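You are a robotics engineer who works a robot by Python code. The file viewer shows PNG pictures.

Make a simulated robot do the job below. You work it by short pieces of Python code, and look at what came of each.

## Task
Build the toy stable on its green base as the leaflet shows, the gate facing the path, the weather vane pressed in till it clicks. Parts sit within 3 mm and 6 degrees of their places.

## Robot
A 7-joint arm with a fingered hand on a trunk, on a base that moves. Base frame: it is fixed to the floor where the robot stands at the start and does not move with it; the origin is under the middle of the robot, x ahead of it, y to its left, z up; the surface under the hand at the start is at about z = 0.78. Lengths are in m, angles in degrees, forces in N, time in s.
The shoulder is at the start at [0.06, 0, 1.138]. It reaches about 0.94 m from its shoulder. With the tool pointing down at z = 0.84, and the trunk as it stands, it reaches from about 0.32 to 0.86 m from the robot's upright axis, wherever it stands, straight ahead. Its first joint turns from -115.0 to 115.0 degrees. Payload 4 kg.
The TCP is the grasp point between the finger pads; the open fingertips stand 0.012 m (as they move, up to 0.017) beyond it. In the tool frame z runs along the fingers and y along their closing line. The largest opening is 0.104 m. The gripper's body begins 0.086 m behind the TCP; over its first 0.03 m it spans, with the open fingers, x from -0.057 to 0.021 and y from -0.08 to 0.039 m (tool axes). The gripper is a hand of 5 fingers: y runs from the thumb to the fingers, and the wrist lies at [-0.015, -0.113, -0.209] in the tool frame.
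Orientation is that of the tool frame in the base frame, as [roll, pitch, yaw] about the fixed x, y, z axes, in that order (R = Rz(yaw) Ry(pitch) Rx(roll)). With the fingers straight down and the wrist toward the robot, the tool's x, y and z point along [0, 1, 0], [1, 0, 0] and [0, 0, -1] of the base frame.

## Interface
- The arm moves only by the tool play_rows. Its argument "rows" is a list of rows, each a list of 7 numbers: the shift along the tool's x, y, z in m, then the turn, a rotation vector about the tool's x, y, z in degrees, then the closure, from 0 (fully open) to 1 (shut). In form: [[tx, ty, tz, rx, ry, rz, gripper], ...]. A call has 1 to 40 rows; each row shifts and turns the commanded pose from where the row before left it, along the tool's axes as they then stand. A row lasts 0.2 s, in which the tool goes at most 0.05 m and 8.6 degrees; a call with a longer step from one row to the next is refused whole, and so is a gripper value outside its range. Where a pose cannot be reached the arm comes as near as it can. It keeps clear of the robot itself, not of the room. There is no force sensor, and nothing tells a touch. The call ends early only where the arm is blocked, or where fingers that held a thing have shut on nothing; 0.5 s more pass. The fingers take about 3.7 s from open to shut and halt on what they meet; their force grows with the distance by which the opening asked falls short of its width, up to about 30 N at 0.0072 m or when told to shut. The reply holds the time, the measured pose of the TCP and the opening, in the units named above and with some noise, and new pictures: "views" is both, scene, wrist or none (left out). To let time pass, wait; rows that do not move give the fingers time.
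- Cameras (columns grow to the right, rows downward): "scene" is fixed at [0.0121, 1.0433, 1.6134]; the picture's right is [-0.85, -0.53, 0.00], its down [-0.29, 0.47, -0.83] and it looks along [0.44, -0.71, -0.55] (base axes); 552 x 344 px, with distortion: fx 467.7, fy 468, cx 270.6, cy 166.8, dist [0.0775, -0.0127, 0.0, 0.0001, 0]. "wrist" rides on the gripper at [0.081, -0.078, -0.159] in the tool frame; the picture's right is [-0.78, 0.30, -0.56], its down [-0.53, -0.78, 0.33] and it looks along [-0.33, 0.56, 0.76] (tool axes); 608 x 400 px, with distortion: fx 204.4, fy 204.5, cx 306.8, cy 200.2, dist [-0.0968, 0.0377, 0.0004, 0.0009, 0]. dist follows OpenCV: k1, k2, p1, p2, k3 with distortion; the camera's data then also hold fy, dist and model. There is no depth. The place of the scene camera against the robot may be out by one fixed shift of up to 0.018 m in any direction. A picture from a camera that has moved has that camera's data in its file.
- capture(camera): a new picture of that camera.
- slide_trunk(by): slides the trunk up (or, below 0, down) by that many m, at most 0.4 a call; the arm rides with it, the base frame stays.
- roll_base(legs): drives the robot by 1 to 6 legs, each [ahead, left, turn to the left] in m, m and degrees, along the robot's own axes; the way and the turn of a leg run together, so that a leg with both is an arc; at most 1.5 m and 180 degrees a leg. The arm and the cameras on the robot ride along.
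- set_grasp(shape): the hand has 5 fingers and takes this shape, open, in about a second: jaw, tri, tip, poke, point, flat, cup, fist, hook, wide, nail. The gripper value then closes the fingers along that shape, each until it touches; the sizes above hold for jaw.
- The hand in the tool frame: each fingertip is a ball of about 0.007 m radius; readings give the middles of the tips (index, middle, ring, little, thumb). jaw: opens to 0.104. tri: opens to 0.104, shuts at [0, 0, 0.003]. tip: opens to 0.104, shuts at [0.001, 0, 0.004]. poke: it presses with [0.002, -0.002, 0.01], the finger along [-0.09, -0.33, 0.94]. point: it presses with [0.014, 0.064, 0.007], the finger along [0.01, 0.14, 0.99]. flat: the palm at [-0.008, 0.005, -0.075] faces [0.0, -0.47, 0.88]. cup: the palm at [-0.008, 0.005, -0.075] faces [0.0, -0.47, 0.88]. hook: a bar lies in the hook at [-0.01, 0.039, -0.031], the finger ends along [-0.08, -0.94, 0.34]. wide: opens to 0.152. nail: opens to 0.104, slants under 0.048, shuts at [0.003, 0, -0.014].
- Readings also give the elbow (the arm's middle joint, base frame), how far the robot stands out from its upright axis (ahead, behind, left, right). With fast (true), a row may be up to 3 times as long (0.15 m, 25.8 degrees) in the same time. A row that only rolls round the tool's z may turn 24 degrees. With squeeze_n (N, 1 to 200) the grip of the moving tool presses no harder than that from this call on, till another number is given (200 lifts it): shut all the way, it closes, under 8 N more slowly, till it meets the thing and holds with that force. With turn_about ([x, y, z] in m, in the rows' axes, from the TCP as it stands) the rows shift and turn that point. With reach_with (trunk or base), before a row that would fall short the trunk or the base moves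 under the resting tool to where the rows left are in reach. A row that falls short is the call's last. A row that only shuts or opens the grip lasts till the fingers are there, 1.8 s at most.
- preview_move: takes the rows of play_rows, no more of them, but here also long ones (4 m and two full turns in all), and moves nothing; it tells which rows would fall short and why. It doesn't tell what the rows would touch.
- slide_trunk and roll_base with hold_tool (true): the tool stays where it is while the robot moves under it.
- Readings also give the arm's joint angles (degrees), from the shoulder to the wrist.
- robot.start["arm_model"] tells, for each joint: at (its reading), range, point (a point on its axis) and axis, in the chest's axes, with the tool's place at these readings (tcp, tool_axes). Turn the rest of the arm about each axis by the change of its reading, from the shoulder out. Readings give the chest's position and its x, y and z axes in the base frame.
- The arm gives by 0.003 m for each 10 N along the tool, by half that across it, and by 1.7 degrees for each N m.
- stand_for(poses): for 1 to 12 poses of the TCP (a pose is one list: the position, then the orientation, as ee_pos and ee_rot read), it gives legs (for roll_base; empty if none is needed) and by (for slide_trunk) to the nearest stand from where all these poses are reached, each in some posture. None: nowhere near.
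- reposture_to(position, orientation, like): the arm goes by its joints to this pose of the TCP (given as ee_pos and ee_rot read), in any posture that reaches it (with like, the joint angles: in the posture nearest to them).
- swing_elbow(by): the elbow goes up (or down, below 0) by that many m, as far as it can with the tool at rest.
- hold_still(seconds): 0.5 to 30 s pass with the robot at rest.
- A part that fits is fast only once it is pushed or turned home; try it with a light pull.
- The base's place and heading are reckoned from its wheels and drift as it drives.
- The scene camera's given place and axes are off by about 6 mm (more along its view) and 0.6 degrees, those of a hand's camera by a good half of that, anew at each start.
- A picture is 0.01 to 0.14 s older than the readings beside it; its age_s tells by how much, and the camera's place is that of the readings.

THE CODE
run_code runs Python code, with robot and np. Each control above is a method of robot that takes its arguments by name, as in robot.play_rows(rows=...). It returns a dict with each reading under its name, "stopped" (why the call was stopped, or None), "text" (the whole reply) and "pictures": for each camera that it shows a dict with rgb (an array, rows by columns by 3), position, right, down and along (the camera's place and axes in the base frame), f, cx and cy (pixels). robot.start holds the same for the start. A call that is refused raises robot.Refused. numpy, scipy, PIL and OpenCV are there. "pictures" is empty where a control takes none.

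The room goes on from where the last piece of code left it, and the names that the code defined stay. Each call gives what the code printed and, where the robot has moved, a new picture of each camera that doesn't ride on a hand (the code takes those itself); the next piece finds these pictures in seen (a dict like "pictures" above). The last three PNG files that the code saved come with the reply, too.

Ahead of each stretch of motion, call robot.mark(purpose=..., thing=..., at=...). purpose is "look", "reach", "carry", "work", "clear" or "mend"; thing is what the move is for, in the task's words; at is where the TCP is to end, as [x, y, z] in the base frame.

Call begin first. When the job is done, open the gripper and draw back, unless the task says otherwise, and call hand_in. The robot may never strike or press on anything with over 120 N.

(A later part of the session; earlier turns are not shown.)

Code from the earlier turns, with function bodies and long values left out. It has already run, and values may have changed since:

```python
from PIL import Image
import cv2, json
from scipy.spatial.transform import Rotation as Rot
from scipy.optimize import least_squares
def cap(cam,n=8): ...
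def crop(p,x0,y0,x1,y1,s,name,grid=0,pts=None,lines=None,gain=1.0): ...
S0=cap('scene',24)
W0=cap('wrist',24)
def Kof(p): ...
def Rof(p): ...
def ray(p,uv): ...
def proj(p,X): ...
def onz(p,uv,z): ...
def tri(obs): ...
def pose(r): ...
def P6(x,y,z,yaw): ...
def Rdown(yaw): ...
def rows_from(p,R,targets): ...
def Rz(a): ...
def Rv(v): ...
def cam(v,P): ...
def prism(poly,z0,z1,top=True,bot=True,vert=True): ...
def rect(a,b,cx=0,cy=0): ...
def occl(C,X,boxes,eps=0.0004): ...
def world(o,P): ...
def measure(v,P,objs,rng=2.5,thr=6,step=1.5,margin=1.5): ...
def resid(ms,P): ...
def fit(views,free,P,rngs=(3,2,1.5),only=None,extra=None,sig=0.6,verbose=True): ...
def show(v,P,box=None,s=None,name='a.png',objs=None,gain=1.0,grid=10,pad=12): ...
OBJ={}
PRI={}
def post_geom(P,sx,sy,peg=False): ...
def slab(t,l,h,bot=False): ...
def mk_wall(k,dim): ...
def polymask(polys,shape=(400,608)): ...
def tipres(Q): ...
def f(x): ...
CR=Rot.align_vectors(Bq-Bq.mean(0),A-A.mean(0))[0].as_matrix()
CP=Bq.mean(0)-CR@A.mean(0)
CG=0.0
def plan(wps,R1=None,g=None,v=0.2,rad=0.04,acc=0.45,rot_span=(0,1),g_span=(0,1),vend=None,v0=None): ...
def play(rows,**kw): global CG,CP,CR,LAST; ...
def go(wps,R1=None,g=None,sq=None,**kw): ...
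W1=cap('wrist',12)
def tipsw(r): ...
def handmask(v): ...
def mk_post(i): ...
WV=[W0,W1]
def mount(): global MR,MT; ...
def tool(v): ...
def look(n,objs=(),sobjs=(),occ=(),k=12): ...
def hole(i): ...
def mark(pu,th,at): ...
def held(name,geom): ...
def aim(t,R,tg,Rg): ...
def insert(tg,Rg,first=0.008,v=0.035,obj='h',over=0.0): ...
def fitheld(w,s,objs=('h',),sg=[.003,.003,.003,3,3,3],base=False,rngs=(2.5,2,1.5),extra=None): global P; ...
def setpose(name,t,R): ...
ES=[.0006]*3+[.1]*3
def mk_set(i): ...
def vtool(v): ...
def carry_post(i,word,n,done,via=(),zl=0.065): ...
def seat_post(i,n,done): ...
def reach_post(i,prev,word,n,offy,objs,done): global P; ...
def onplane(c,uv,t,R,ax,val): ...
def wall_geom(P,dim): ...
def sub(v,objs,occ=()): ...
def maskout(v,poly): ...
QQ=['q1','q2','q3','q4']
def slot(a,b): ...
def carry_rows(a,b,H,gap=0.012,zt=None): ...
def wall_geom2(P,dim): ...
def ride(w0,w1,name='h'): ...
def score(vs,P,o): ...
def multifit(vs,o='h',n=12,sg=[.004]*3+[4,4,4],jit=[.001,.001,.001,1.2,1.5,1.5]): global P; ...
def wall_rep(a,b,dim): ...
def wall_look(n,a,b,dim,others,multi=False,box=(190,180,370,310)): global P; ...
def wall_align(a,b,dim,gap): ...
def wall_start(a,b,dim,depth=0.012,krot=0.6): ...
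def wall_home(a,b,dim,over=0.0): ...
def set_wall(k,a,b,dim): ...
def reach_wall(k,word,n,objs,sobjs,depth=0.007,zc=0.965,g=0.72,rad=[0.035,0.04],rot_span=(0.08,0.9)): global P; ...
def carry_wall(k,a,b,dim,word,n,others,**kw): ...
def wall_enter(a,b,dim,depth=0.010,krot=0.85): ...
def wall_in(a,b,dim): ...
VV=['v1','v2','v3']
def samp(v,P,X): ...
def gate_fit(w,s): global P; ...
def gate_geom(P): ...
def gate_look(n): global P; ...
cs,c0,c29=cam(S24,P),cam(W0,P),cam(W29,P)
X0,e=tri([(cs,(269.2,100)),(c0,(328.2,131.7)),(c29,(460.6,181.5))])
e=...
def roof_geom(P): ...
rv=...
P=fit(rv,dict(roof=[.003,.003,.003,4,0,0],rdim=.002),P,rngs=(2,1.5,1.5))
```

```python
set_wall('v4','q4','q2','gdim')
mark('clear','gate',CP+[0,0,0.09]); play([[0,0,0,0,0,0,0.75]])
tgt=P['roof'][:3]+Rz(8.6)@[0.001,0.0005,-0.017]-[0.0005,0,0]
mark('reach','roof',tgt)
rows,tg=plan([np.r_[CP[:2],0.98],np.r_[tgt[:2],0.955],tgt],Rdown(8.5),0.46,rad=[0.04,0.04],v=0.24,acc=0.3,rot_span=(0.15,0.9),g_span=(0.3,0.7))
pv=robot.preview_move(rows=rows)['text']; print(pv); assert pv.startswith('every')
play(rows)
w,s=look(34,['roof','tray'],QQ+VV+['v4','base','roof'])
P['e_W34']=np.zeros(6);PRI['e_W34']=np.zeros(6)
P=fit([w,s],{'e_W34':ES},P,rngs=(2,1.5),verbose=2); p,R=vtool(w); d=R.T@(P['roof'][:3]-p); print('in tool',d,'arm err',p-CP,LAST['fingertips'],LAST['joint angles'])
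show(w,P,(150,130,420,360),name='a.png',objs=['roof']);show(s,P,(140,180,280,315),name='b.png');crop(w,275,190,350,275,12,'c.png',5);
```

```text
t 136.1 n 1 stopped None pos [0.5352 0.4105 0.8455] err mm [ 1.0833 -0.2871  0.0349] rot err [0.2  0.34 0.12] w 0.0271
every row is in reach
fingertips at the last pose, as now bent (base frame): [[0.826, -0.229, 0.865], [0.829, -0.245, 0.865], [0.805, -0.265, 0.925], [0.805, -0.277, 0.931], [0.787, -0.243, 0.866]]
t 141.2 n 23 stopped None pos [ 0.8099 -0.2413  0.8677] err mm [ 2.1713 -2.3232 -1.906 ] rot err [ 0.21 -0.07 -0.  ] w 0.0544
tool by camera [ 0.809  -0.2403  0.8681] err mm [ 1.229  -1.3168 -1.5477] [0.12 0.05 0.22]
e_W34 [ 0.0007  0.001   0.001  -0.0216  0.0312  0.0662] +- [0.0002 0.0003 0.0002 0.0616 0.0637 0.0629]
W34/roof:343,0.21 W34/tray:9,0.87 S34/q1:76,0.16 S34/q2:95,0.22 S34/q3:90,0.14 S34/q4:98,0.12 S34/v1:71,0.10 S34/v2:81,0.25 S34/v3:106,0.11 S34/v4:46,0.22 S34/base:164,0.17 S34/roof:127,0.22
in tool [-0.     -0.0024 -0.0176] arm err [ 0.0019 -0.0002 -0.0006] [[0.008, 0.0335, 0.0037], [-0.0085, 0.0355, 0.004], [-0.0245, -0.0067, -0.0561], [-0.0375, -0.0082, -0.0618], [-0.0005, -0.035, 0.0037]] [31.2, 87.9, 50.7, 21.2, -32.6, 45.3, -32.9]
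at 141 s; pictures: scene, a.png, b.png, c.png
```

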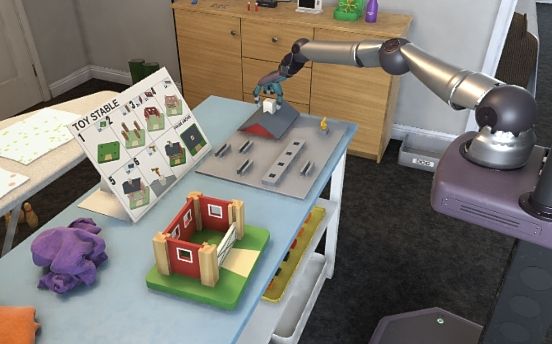

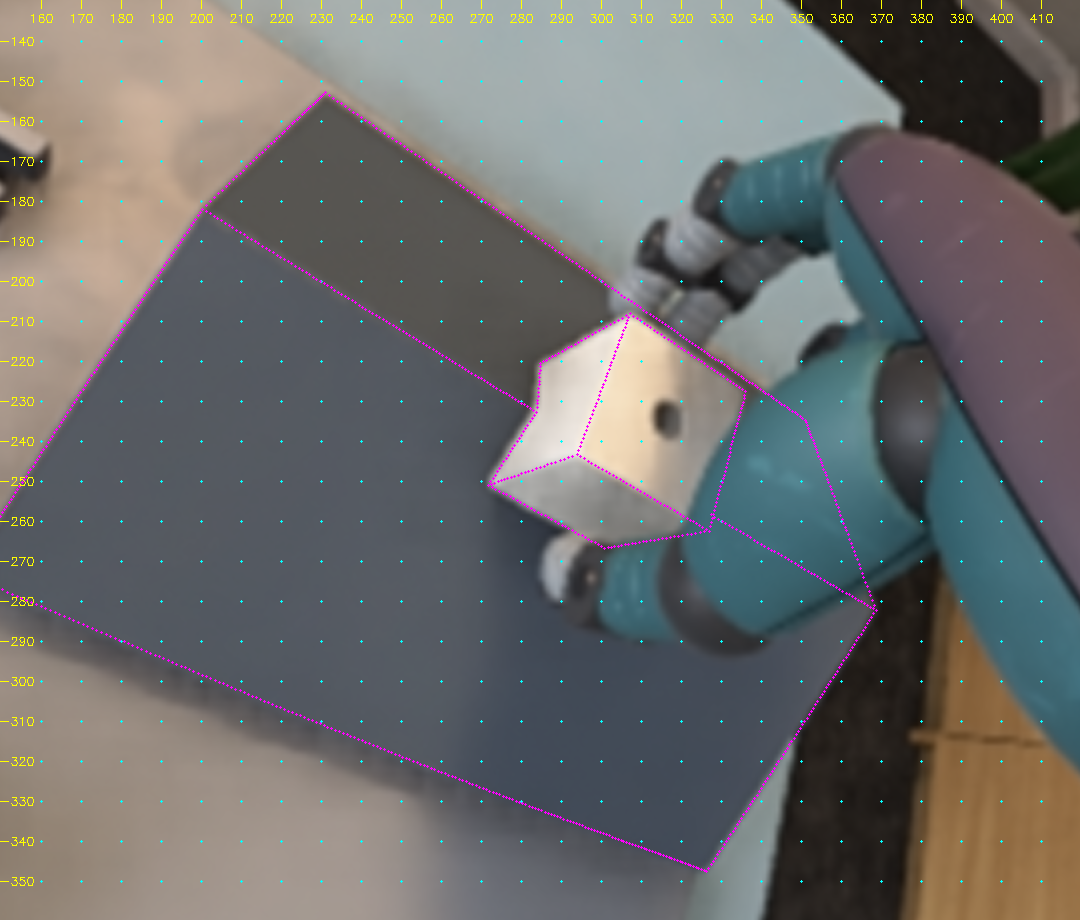

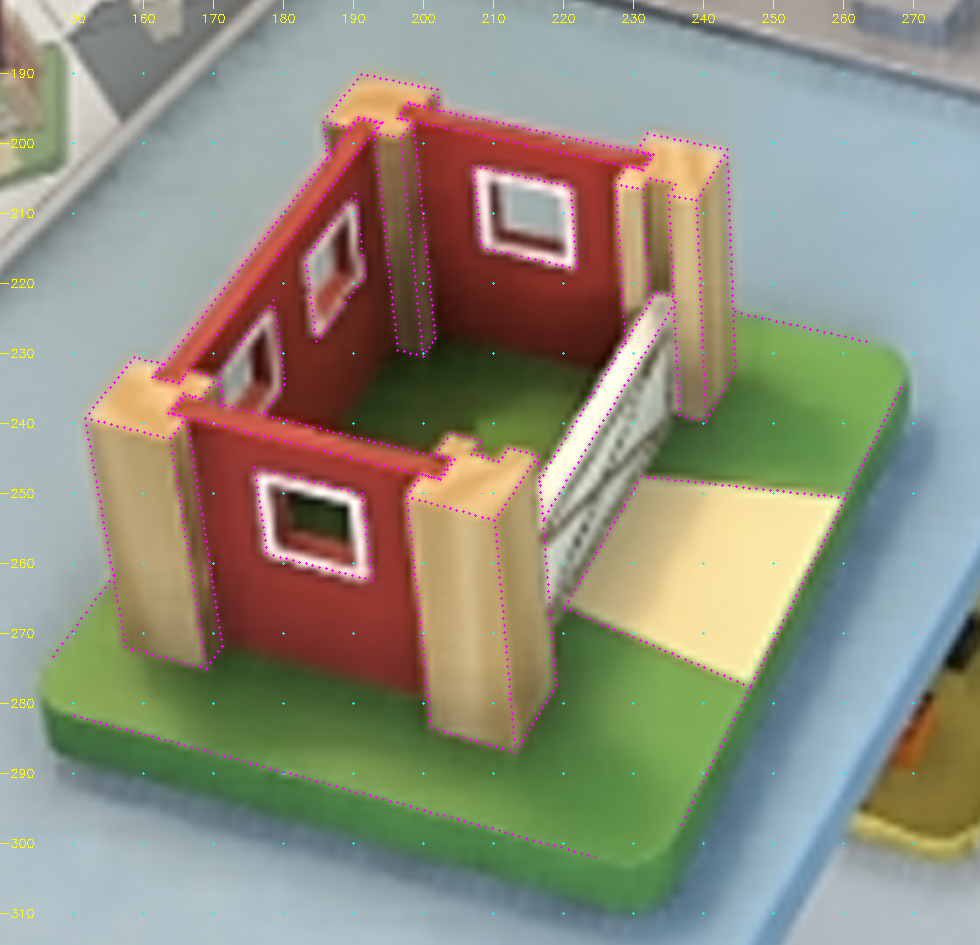

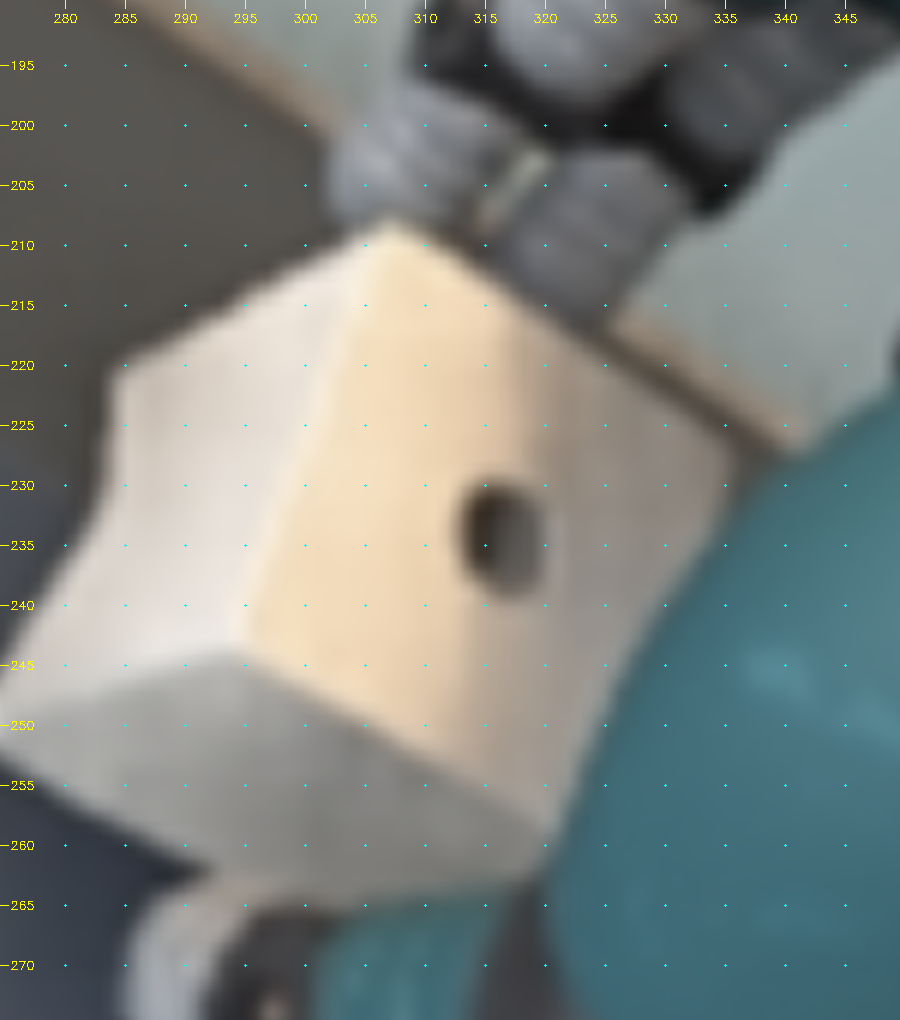

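```python
P=fit(rv+[sub(W34,['roof'])],dict(roof=[.003,.003,.003,4,0,0],rdim=.002,e_W34=ES),P,rngs=(1.5,1.5))
r=play([[0,0,0,0,0,0,1.0]],squeeze_n=25); print(r['fingertips'])
held('h',roof_geom); P['h']=P['roof'].copy()
look(35,['h','tray'],['h']); fitheld(W35,S35)
def roof_goal(): return np.r_[np.mean([P[k][:2] for k in QQ],0),P['base'][2]+0.1+P['rdim'][6]],Rz(P['base'][3])
g,G=roof_goal(); t,R,_,_=OBJ['h'](P); q,Q=aim(t,R,g+[0,0,0.024],G)
rows,tg=plan([np.r_[CP[:2],q[2]],np.r_[q[:2],q[2]+0.035],q],Q,None,rad=[0.07,0.035],v=0.2,acc=0.22,rot_span=(0.2,0.9)); print(g,len(rows),robot.preview_move(rows=rows)['text'])
show(W35,P,(150,130,420,360),name='a.png',objs=['h']);
```

```text
roof [ 0.8073 -0.2396  0.8867  8.5891  0.      0.    ] +- [0.0001 0.0002 0.0002 0.0786]
rdim [0.018  0.0315 0.1054 0.0783 0.0812 0.0964 0.086 ] +- [0.0001 0.0002 0.0002 0.0002 0.0003 0.0005 0.0006]
S24/roof:156,0.19 W0/roof:176,0.24 W29/roof:156,0.28 W11/roof:106,0.19 W20/roof:158,0.26 W24/roof:214,0.20 W34/roof:344,0.17
t 143.6 n 1 stopped None pos [ 0.8099 -0.2413  0.868 ] err mm [ 2.1713 -2.3232 -1.606 ] rot err [-0.07  0.49 -0.  ] w 0.025
[[0.0088, 0.0181, 0.004], [-0.0077, 0.0181, 0.0037], [-0.0242, -0.0074, -0.0632], [-0.0366, -0.007, -0.0683], [-0.0002, -0.0266, 0.003]]
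tool by camera [ 0.8096 -0.2392  0.8677] err mm [ 1.8779 -0.2074 -1.8672] [ 0.07  0.36 -0.11]
h [ 0.8068 -0.239   0.8861  8.5659  0.097  -0.2214] +- [0.0004 0.0005 0.0004 0.104  0.1211 0.1237]
e_W35 [ 0.0005  0.0001  0.0003 -0.0301 -0.0604 -0.0009] +- [0.0004 0.0005 0.0004 0.075  0.0815 0.0726]
W35/h:318,0.15 W35/tray:31,0.12 S35/h:125,0.17
[0.5887 0.411  0.991 ] 25 every row is in reach
fingertips at the last pose, as now bent (base frame): [[0.606, 0.423, 0.994], [0.61, 0.407, 0.994], [0.589, 0.385, 1.061], [0.592, 0.374, 1.067], [0.564, 0.404, 0.995]]
at 144 s; pictures: scene, a.png
```

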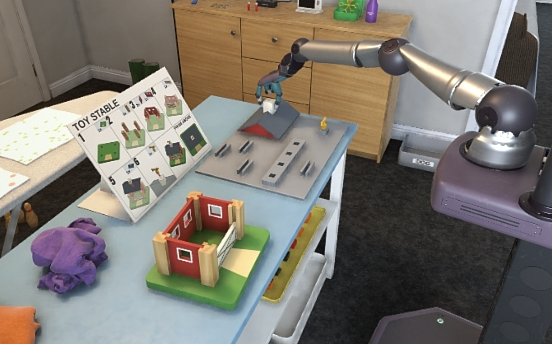

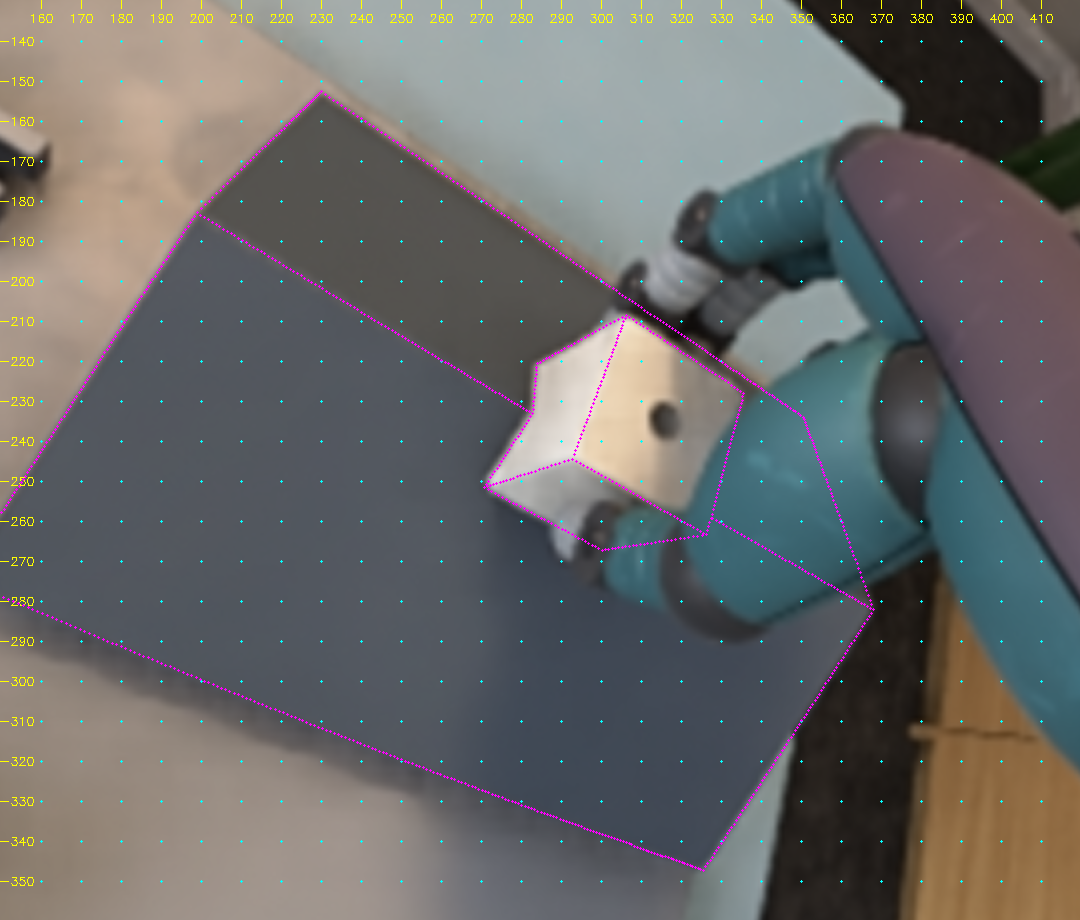

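```python
mark('carry','roof',g-[0,0,0.018]); r=play(rows); print(r['fingertips'])
ALL=QQ+VV+['v4']
def roof_look(n):
    global P
    w0=WV[-1]; w,s=look(n,['h','base']+ALL,['h','base']+ALL)
    e='e_W%d'%n;P[e]=np.zeros(6);PRI[e]=np.zeros(6); h0=P['h'].copy(); ride(w0,w)
    P=fit([sub(w,['base']+ALL,['h'])],{e:[.001]*3+[.12]*3},P,rngs=(2.5,1.5,1.5),verbose=2); P['h']=h0; ride(w0,w)
    multifit([w,s],n=8); g,G=roof_goal(); t,R,_,_=OBJ['h'](P); p,Rt=vtool(w)
    print('underside off mm',1000*G.T@(t+R@[0,0,-0.086]-g+[0,0,0.086]),'rot',Rot.from_matrix(G.T@R).as_rotvec(degrees=True),'arm err',p-CP,'in tool',Rt.T@(t-p))
    show(w,P,(120,120,420,400),name='a.png');show(s,P,(135,140,280,315),name='b.png');
roof_look(36); crop(S36,140,90,340,270,6,'c.png',10);
```

```text
t 149.1 n 25 stopped None pos [0.5898 0.4098 0.9982] err mm [ 0.2299 -1.2426 -0.3119] rot err [ 0.08  0.39 -0.35] w 0.025
[[0.0088, 0.0181, 0.004], [-0.0098, 0.0177, 0.004], [-0.0243, -0.0039, -0.0663], [-0.0374, -0.0055, -0.0702], [0.0011, -0.0263, 0.0032]]
tool by camera [0.5894 0.4093 0.9978] err mm [-0.1353 -1.6999 -0.7413] [ 0.19  0.36 -0.31]
expected [ 0.586   0.4093  1.0157 13.0187  0.171   0.0632]
e_W36 [ 0.0004  0.0003  0.0001  0.0112 -0.0281 -0.0359] +- [0.0006 0.0006 0.0005 0.0925 0.096  0.0782]
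W36/base:172,0.17
expected [ 0.5864  0.4095  1.0158 12.9829  0.1823  0.035 ]
[366, 366, 366, 366, 366, 366, 365, 364]
h [ 0.5858  0.4094  1.0152 12.2834  0.2953  0.011 ] +- [0.0002 0.0001 0.0001 0.0652 0.0765 0.1281]
W36/h:338,0.16 S36/h:224,0.33
underside off mm [-3.1138 -0.4105 24.1973] rot [ 0.2905 -0.0545 -0.9305] arm err [ 0.0003 -0.0015 -0.0006] in tool [ 0.0008 -0.0042 -0.0173]
at 149 s; pictures: scene, a.png, b.png, c.png
```

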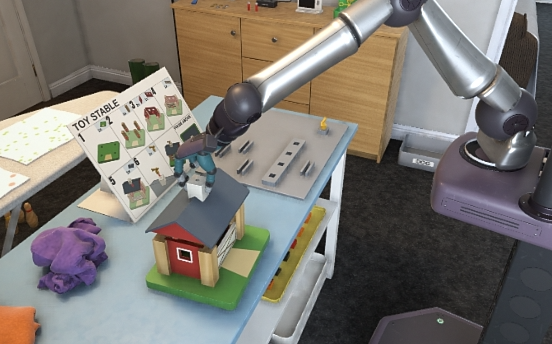

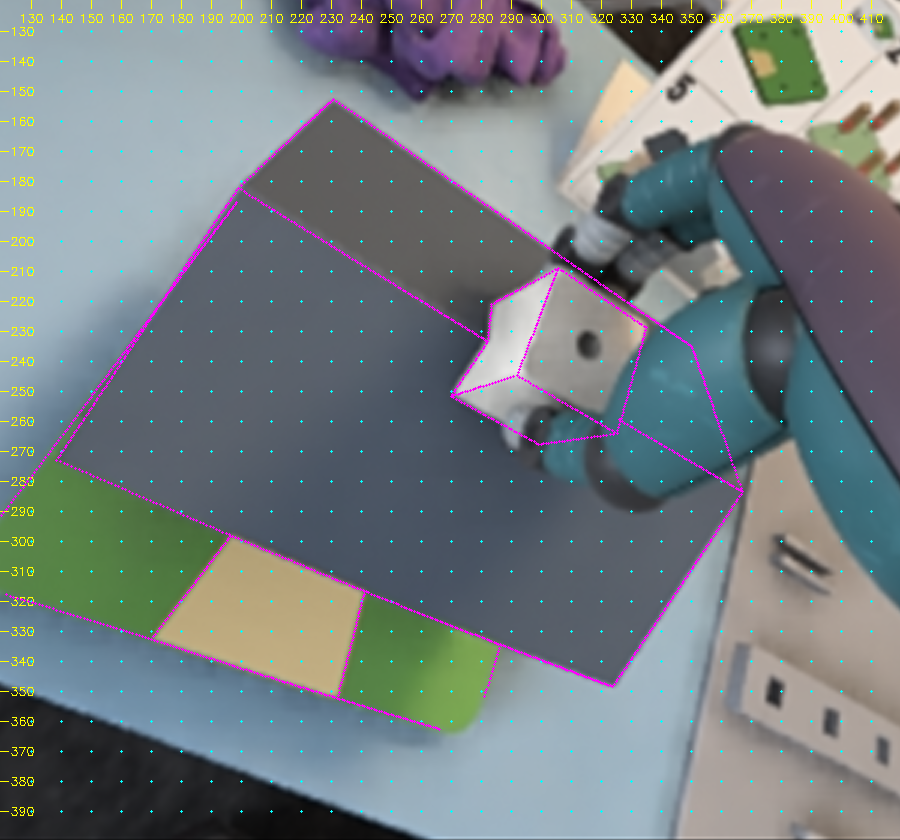

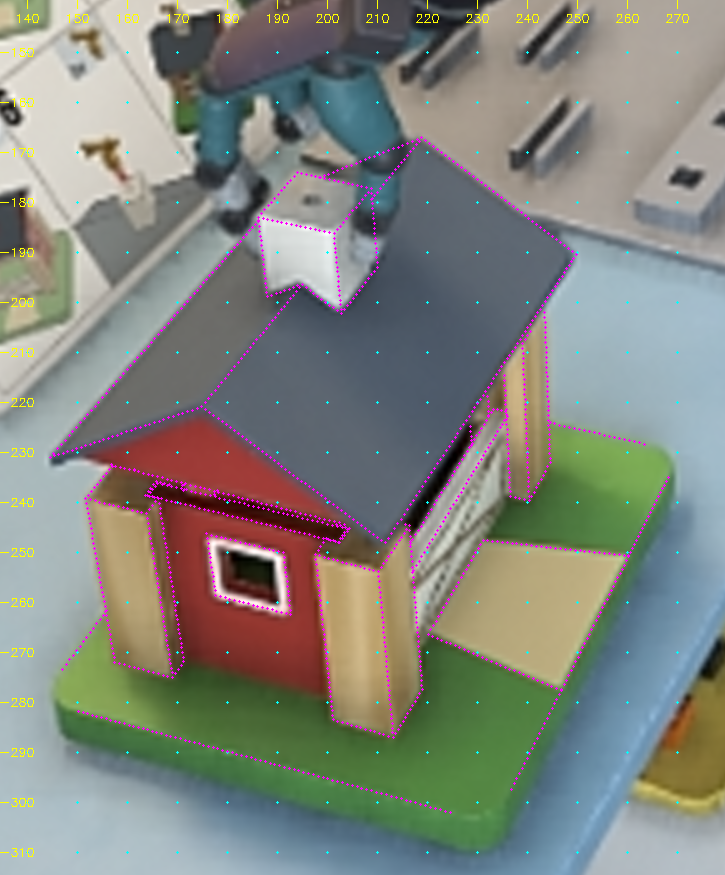

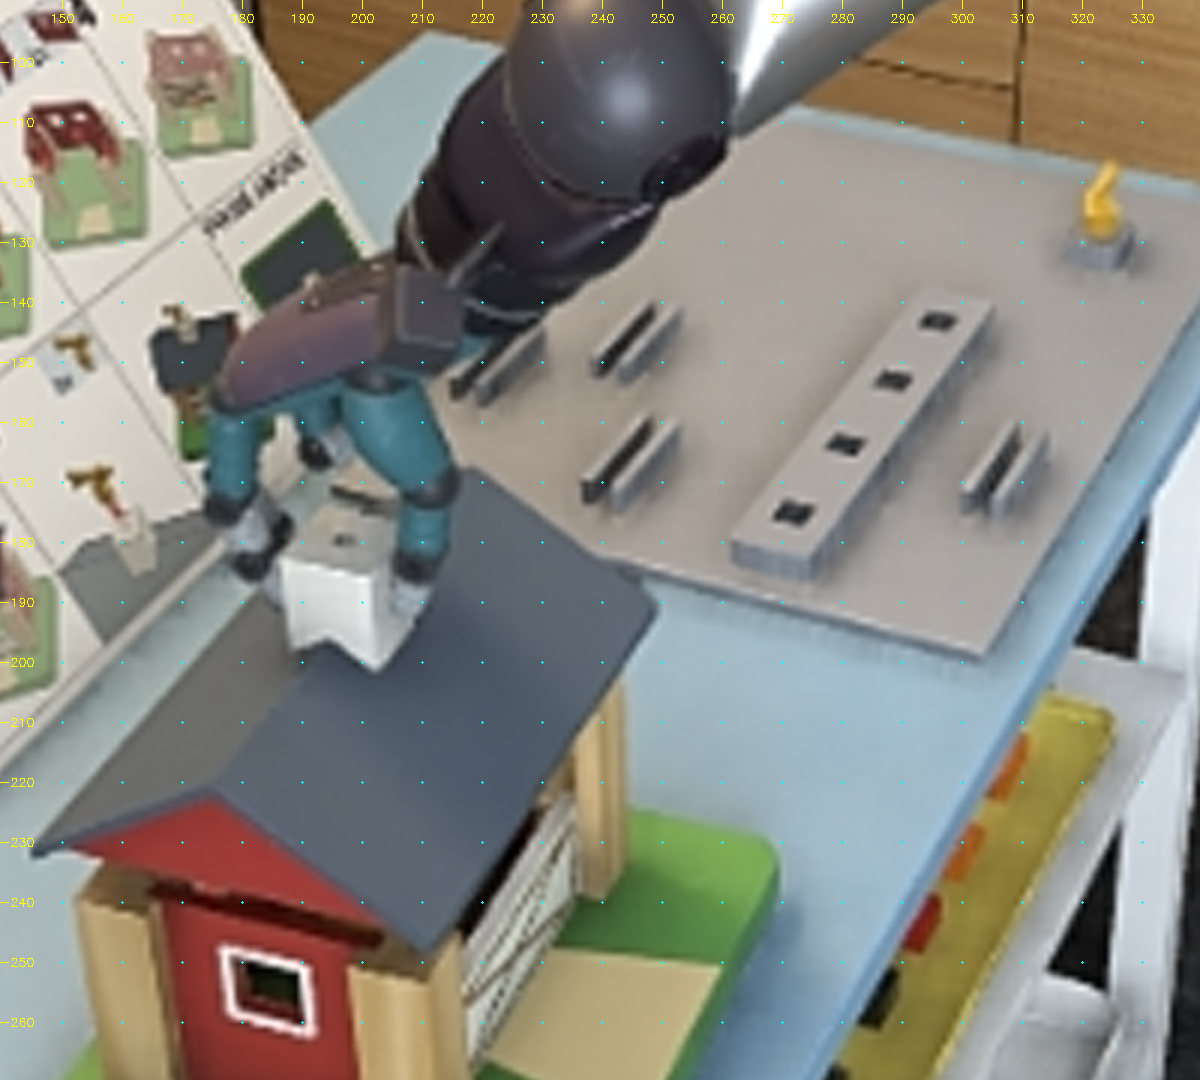

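```python
g,G=roof_goal(); insert(g,G,first=0.006,v=0.022,over=0.0003); roof_look(37); print(LAST['fingertips']); crop(S37,140,165,260,295,8,'c.png');
```

```text
t 151.0 n 7 stopped None pos [0.5926 0.413  0.9749] err mm [0.1307 0.4271 0.8916] rot err [ 0.27 -0.03 -0.18] w 0.0253
tool by camera [0.5938 0.413  0.9752] err mm [1.3253 0.4088 1.1955] [ 0.09 -0.    0.  ]
expected [ 0.5896  0.4129  0.9925 13.5633 -0.1053 -0.3379]
e_W37 [-0.0006 -0.0004 -0.0004 -0.0335  0.0663 -0.0955] +- [0.0006 0.0006 0.0004 0.0935 0.098  0.0729]
W37/base:192,0.16
expected [ 0.5887  0.4122  0.992  13.468  -0.1392 -0.2714]
[353, 353, 353, 353, 353, 353, 351, 351]
h [ 0.5888  0.4122  0.9922 13.5864  0.0786 -0.4411] +- [0.0002 0.0001 0.0001 0.0664 0.0763 0.1267]
W37/h:340,0.18 S37/h:231,0.36
underside off mm [1.0644 1.0558 1.2253] rot [-0.0258 -0.4473  0.3724] arm err [ 0.0005 -0.0002  0.0007] in tool [ 0.0007 -0.0041 -0.0175]
[[0.0088, 0.0181, 0.004], [-0.0098, 0.0177, 0.004], [-0.0243, -0.0039, -0.0663], [-0.0374, -0.0055, -0.0702], [0.0005, -0.0269, 0.003]]
at 151 s; pictures: scene, a.png, b.png, c.png
```

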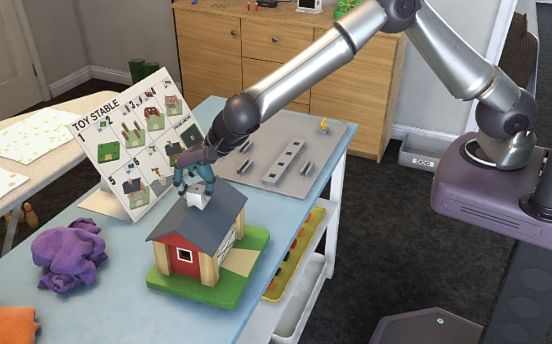

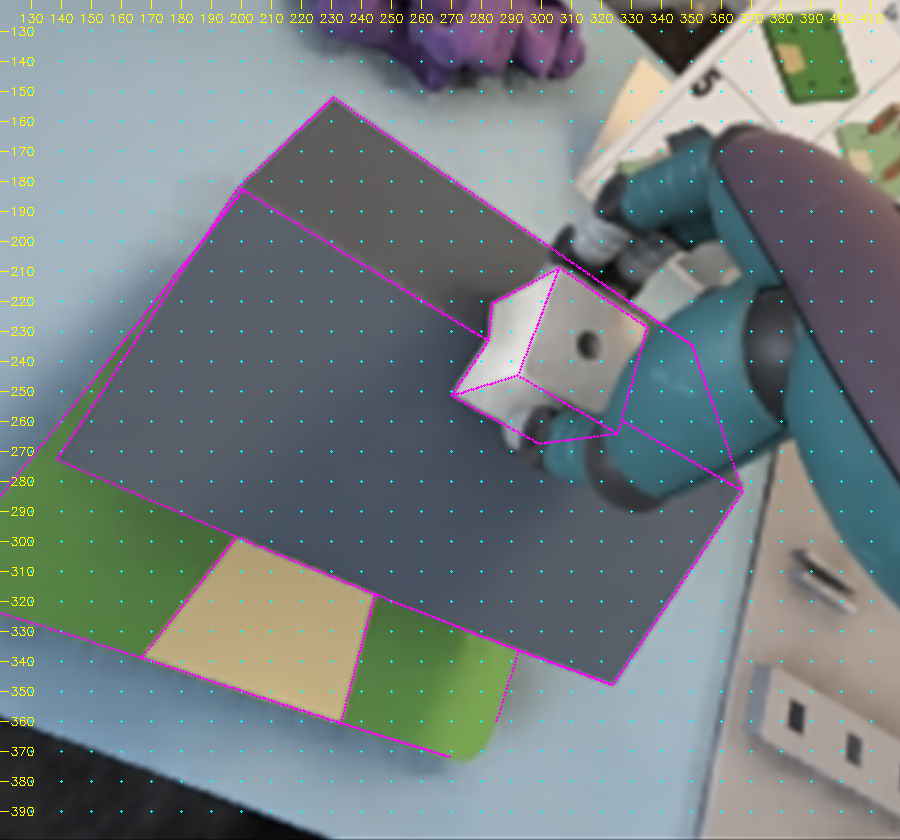

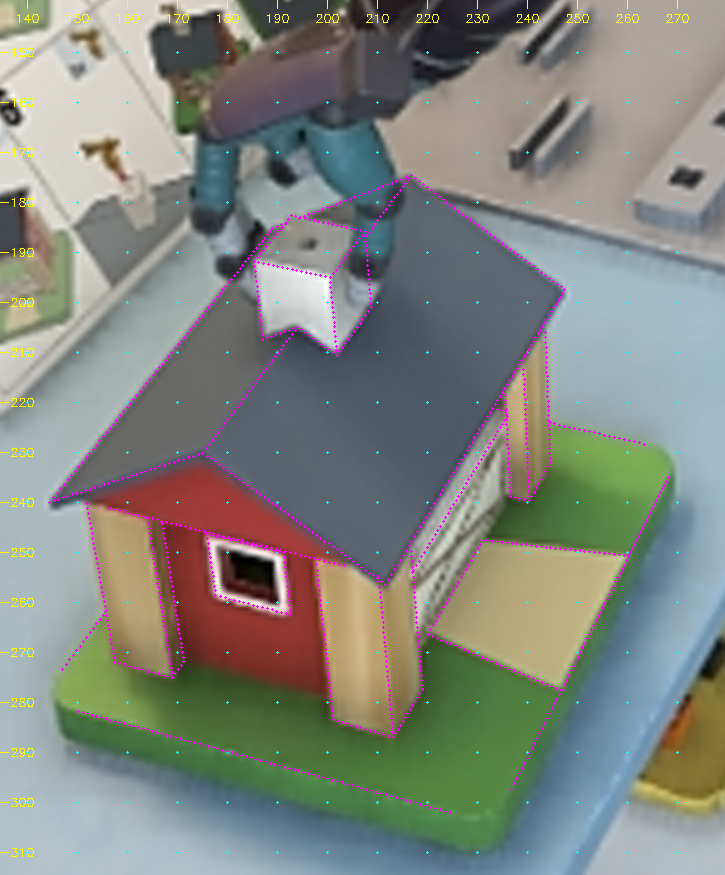

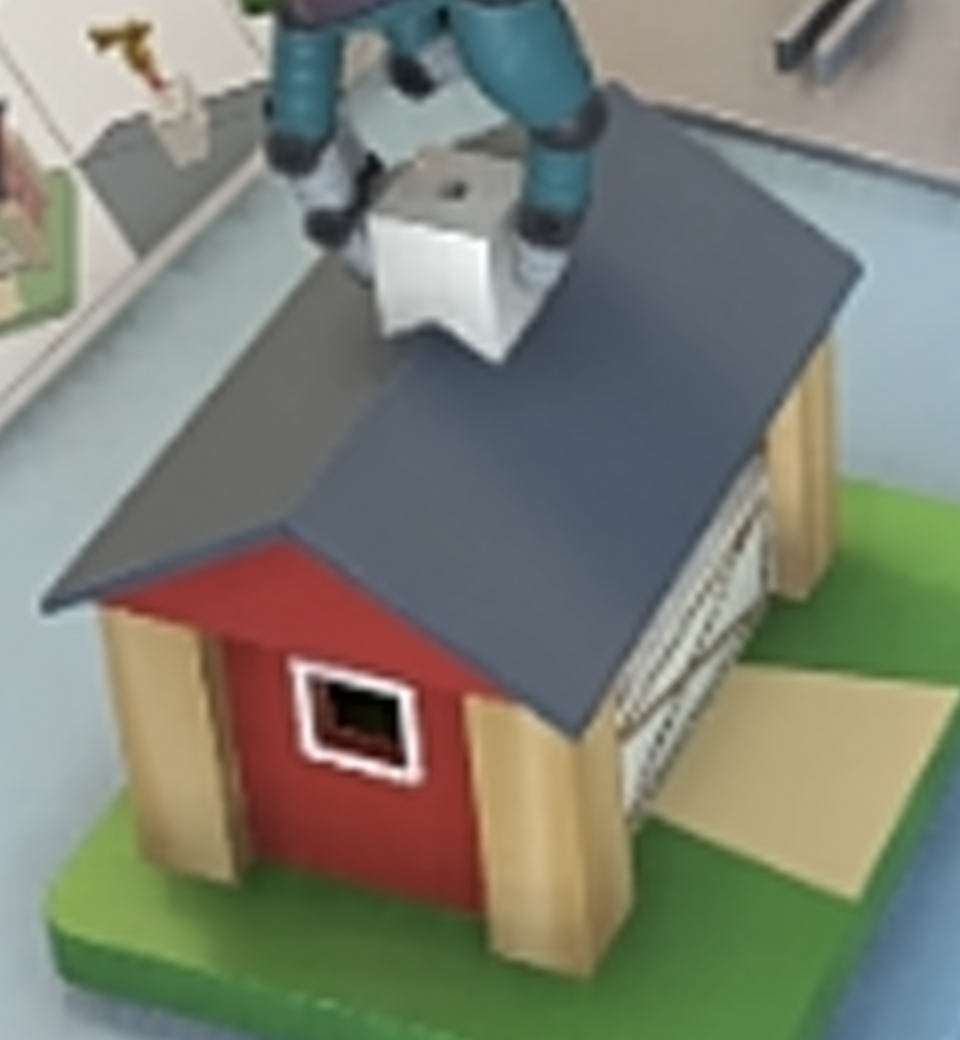

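```python
play(rows_from(CP,CR,[(CP+G@[-0.0007,-0.0008,-0.0013],CR,CG)])); roof_look(38)
ims=[]
Xv=np.array([0.62,-0.29,0.825])
for v in (S36,W0,W1,W5,W8,W11):
    u=proj(cam(v,P),Xv)[0].round().astype(int); h=14 if v['cam']=='scene' else 28
    ims.append(crop(v,u[0]-h,u[1]-h,u[0]+h,u[1]+h,280//h,None,10))
Image.fromarray(np.vstack([np.hstack(ims[:3]),np.hstack(ims[3:])])).save('a.png')
# leaflet, rectified from the close hand view
A=onz(cam(S0,P),[(134.5,223),(200,158)],0.785); Tp=tri([(cam(S0,P),(164,66)),(cam(W1,P),(441,60))])[0]
ex=(A[1]-A[0])/np.linalg.norm(A[1]-A[0]); ey=Tp-A[0]; ey-=ex*(ey@ex); ey/=np.linalg.norm(ey)
uu,vv=np.meshgrid(np.linspace(0.09,0.45,1500),np.linspace(0.16,0,667)); U=proj(cam(W24,P),A[0]+uu.reshape(-1,1)*ex+vv.reshape(-1,1)*ey).reshape(667,1500,2).astype(np.float32)
Image.fromarray(np.clip(cv2.remap(W24['rgb'],U[...,0],U[...,1],cv2.INTER_CUBIC),0,255).astype(np.uint8)).save('c.png')
```

```text
t 151.4 n 1 stopped None pos [0.5922 0.4125 0.9748] err mm [0.2293 0.8659 2.0916] rot err [ 0.29 -0.12 -0.18] w 0.0253
tool by camera [0.5933 0.4123 0.9741] err mm [1.3417 0.6472 1.4022] [ 0.08  0.02 -0.09]
expected [ 0.5892  0.4121  0.9917 13.5892  0.0928 -0.488 ]
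e_W38 [-0.0004 -0.0002  0.0002 -0.0208  0.0444 -0.0523] +- [0.0006 0.0006 0.0004 0.0935 0.098  0.0716]
W38/base:189,0.16
expected [ 0.5886  0.4118  0.9918 13.5369  0.0716 -0.4436]
[352, 352, 352, 352, 352, 350, 350, 350]
h [ 0.589   0.4118  0.9921 13.5941  0.1456 -0.2084] +- [0.0002 0.0001 0.0001 0.0664 0.0711 0.1169]
W38/h:338,0.18 S38/h:226,0.33
underside off mm [0.8737 0.8768 1.0876] rot [ 0.0933 -0.2365  0.3801] arm err [0.0008 0.0004 0.0016] in tool [ 0.0007 -0.0037 -0.0178]
at 151 s; pictures: scene, b.png, a.png, c.png
```

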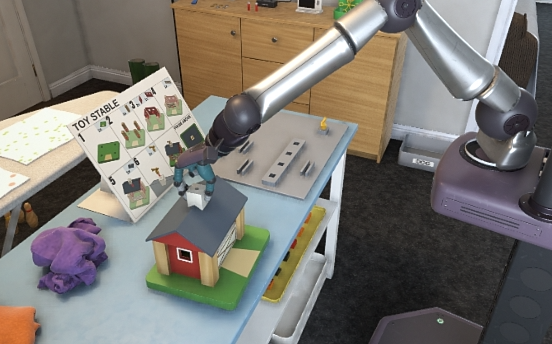

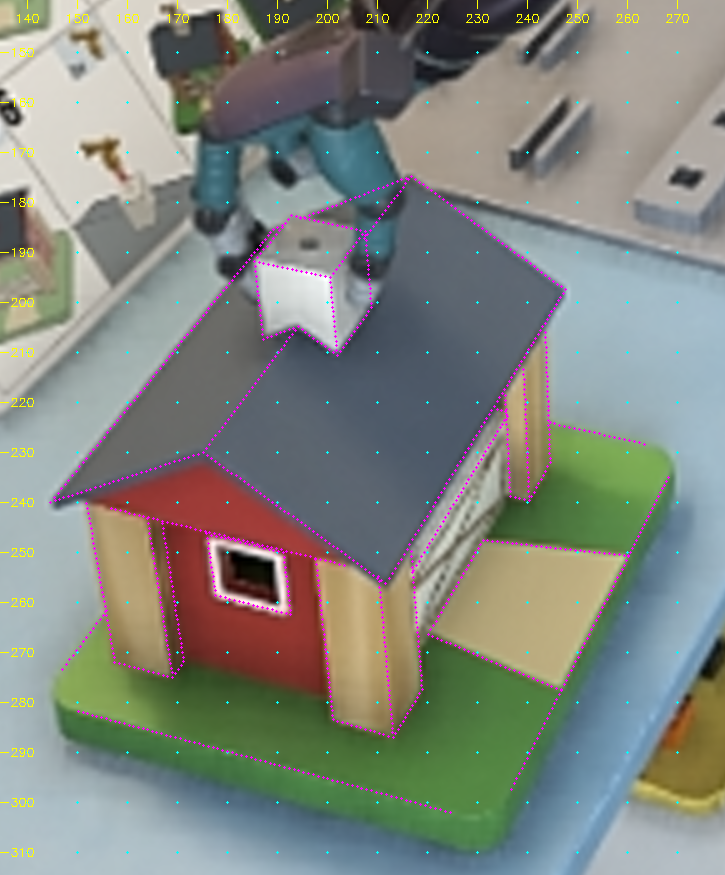

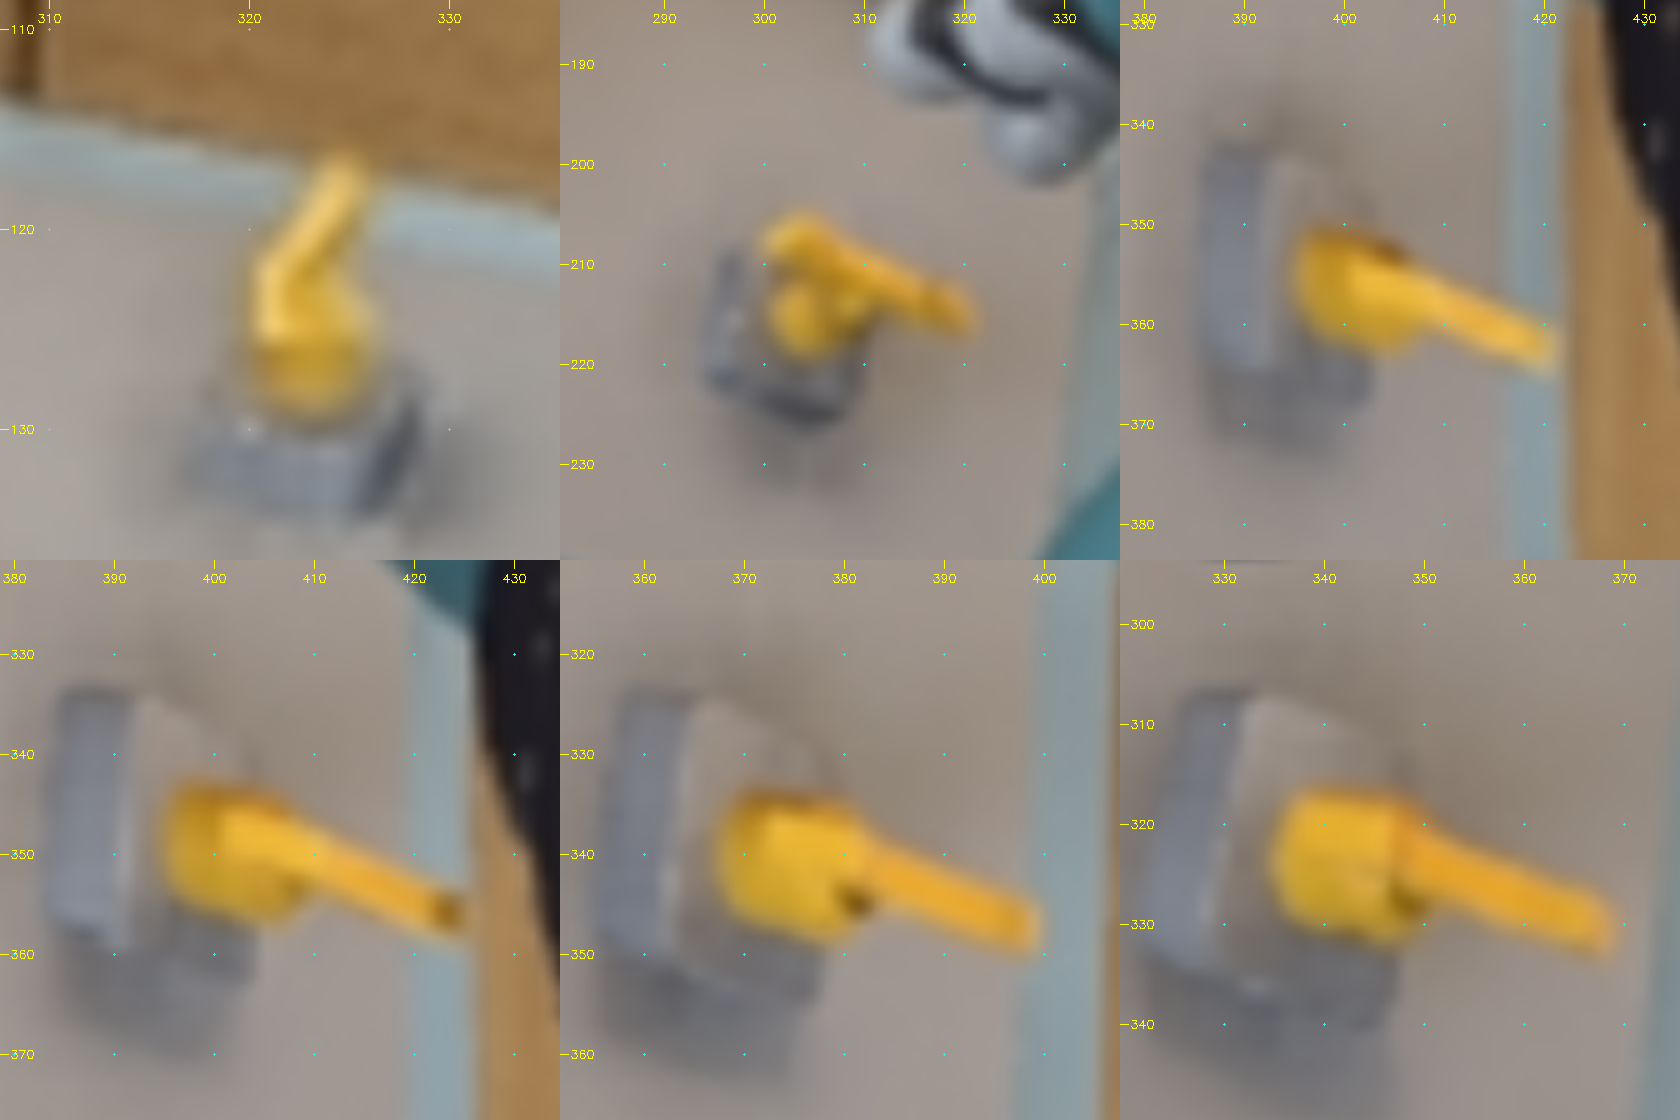

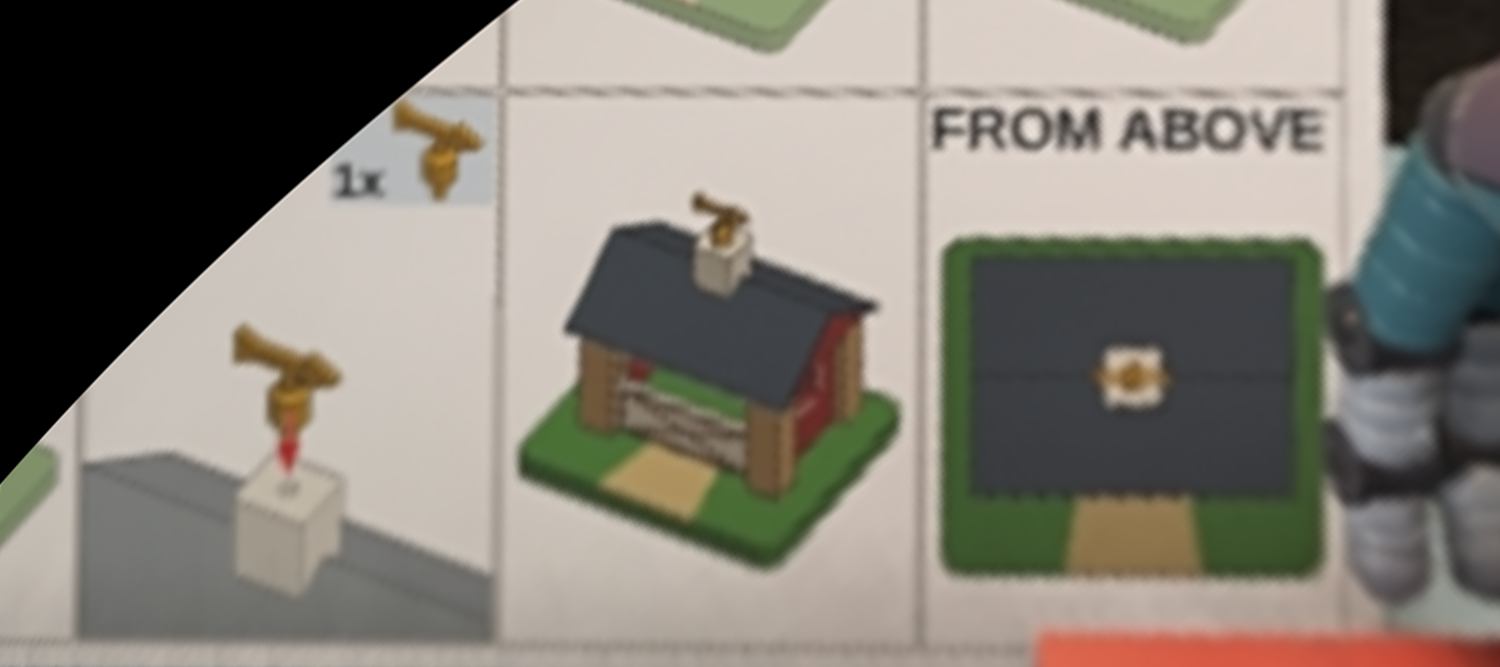

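```python
# vane frame: origin under the collar's middle, y along the arrow toward the tail
P['vd']=np.array([0.009,0.014,0.004,0.024,0.004,0.025,0.004,0.007,0.008,0.012,0.004,0.012])
def vane_parts(P,pin=False):
    rc,hc,rn,za,ha,L,t,ht,hh,lh,rp,lp=P['vd']; a=np.linspace(0,2*np.pi,24,endpoint=False)
    cyl=lambda r,z0,z1,r0=None:np.r_[np.c_[(r0 or r)*np.cos(a),(r0 or r)*np.sin(a),np.full(24,z0)],np.c_[r*np.cos(a),r*np.sin(a),np.full(24,z1)]]
    ext=lambda q:np.array([(x,y,za+z) for x in(-t,t) for y,z in q])
    parts=[cyl(rc,0,hc),cyl(rn,hc,za),ext([(-L+lh,-ha),(-L+lh,ha),(L,ha),(L,-ha)]),ext([(L,-ht),(L,ht),(L-0.01,ha),(L-0.01,-ha)]),ext([(-L,0),(-L+lh,hh),(-L+lh,-hh)])]
    if pin: parts+=[cyl(rp,-lp+0.003,0),cyl(rp,-lp,-lp+0.003,rp-0.0015)]
    return parts
def vpose(P,k): q=P[k]; return q[:3],Rv([q[4],q[5],0])@Rz(q[3])
def vane_sil(v,P,k,box,pin=False,ss=8,blur=0.8):
    t,R=vpose(P,k); c=cam(v,P); x0,y0,x1,y1=box; m=np.zeros(((y1-y0)*ss,(x1-x0)*ss),np.uint8)
    for X in vane_parts(P,pin):
        u=((proj(c,t+X@R.T)-[x0,y0]+0.5)*ss-0.5); cv2.fillConvexPoly(m,cv2.convexHull((u*16).round().astype(np.int32)),255,cv2.LINE_8,4)
    a=cv2.resize(m.astype(np.float32)/255,(x1-x0,y1-y0),interpolation=cv2.INTER_AREA)
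    return cv2.GaussianBlur(a,(0,0),blur),m
def yel(v,box,lo=35,hi=150):
    x0,y0,x1,y1=box; im=v['rgb'][y0:y1,x0:x1]; return np.clip((im[...,0]-im[...,2]-lo)/(hi-lo),0,1)
def vshow(v,P,k,box,s,pin=False,gain=1):
    o=crop(v,*box,s,None,10,gain=gain); _,m=vane_sil(v,P,k,box,pin,ss=s); cv2.drawContours(o,cv2.findContours(m,cv2.RETR_LIST,cv2.CHAIN_APPROX_NONE)[0],-1,(255,0,255),1); return o
print(tri([(cam(S36,P),(323.2,128.3)),(cam(W0,P),(304,215.5)),(cam(W11,P),(339,323.7)),(cam(W8,P),(371,340.3))]))
print('stand corners',[tri([(cam(S36,P),a),(cam(W11,P),b),(cam(W8,P),c)]) for a,b,c in [((317,130),(332.5,307),(365,324)),((325.5,131.5),(328,334.5),(362,352))]])
VS=[];
for v in (S36,W0,W1,W5,W8,W11):
    u=proj(cam(v,P),Xv)[0].round().astype(int); h=14 if v['cam']=='scene' else 28; b=(u[0]-h,u[1]-h,u[0]+h,u[1]+h); Y=yel(v,b); wt=np.ones_like(Y); xx,yy=np.meshgrid(np.arange(b[0],b[2]),np.arange(b[1],b[3]))
    if v is S36: wt[yy<118.5+(xx-325)*0.2]=0
    if v is W1: wt[xx>420]=0
    if v is W5: wt[xx>424]=0
    if v is W8: wt[xx>403]=0
    VS.append((v,b,Y,wt))
P['vane']=np.array([0.6195,-0.290,0.805,8.55,0,0]); P['vane'][:3]=tri([(cam(S36,P),(323.2,128.3)),(cam(W0,P),(304,215.5)),(cam(W11,P),(339,323.7)),(cam(W8,P),(371,340.3))])[0]
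def vfit(VS,k,sp,sd,pin=False):
    global P
    s=np.r_[sp,sd]; x0=np.r_[P[k],P['vd']]; on=s>0
    def mk(x):
        Q=dict(P); z=x0.copy(); z[on]+=x*s[on]; Q[k]=z[:6];Q['vd']=z[6:]; return Q
    def f(x):
        Q=mk(x); return np.concatenate([((vane_sil(v,Q,k,b,pin)[0]-Y)*wt).ravel()/0.25 for v,b,Y,wt in VS]+[x])
    def J(x): return np.array([(f(x+e*0.15)-f(x-e*0.15))/0.3 for e in np.eye(len(x))]).T
    r=least_squares(f,np.zeros(on.sum()),J,max_nfev=25); P=mk(r.x); print(P[k],P['vd'],r.cost,'+-',np.sqrt(np.diag(np.linalg.inv(r.jac.T@r.jac)))*s[on])
vfit(VS,'vane',[.003,.003,.002,5,0,0],[.002]*10+[0,0])
ims=[vshow(v,P,'vane',b,560//(b[2]-b[0])) for v,b,_,_ in VS];Image.fromarray(np.vstack([np.hstack(ims[:3]),np.hstack(ims[3:])])).save('a.png')
```

```text
(array([ 0.6172, -0.2929,  0.8061]), [array([-0.1, -0.3]), array([-0.2,  0.4]), array([ 0.1, -0.1]), array([-0.3, -0.3])])
stand corners [(array([ 0.6334, -0.2778,  0.8009]), [array([-0.1, -0.1]), array([ 0.4, -0. ]), array([-0.6,  0.2])]), (array([ 0.5978, -0.2791,  0.8061]), [array([ 0.8, -0.4]), array([-0.6, -0.6]), array([-0.5, -1.8])])]
[ 0.6176 -0.2915  0.8086  8.7277  0.      0.    ] [0.0082 0.0137 0.0032 0.0289 0.0041 0.0242 0.0028 0.0066 0.0057 0.0131 0.004  0.012 ] 88.35283742026672 +- [0.0001 0.0003 0.0003 0.2959 0.0001 0.0003 0.0002 0.0003 0.0005 0.0003 0.0001 0.0009 0.0008 0.0014]
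at 151 s; pictures: a.png
```

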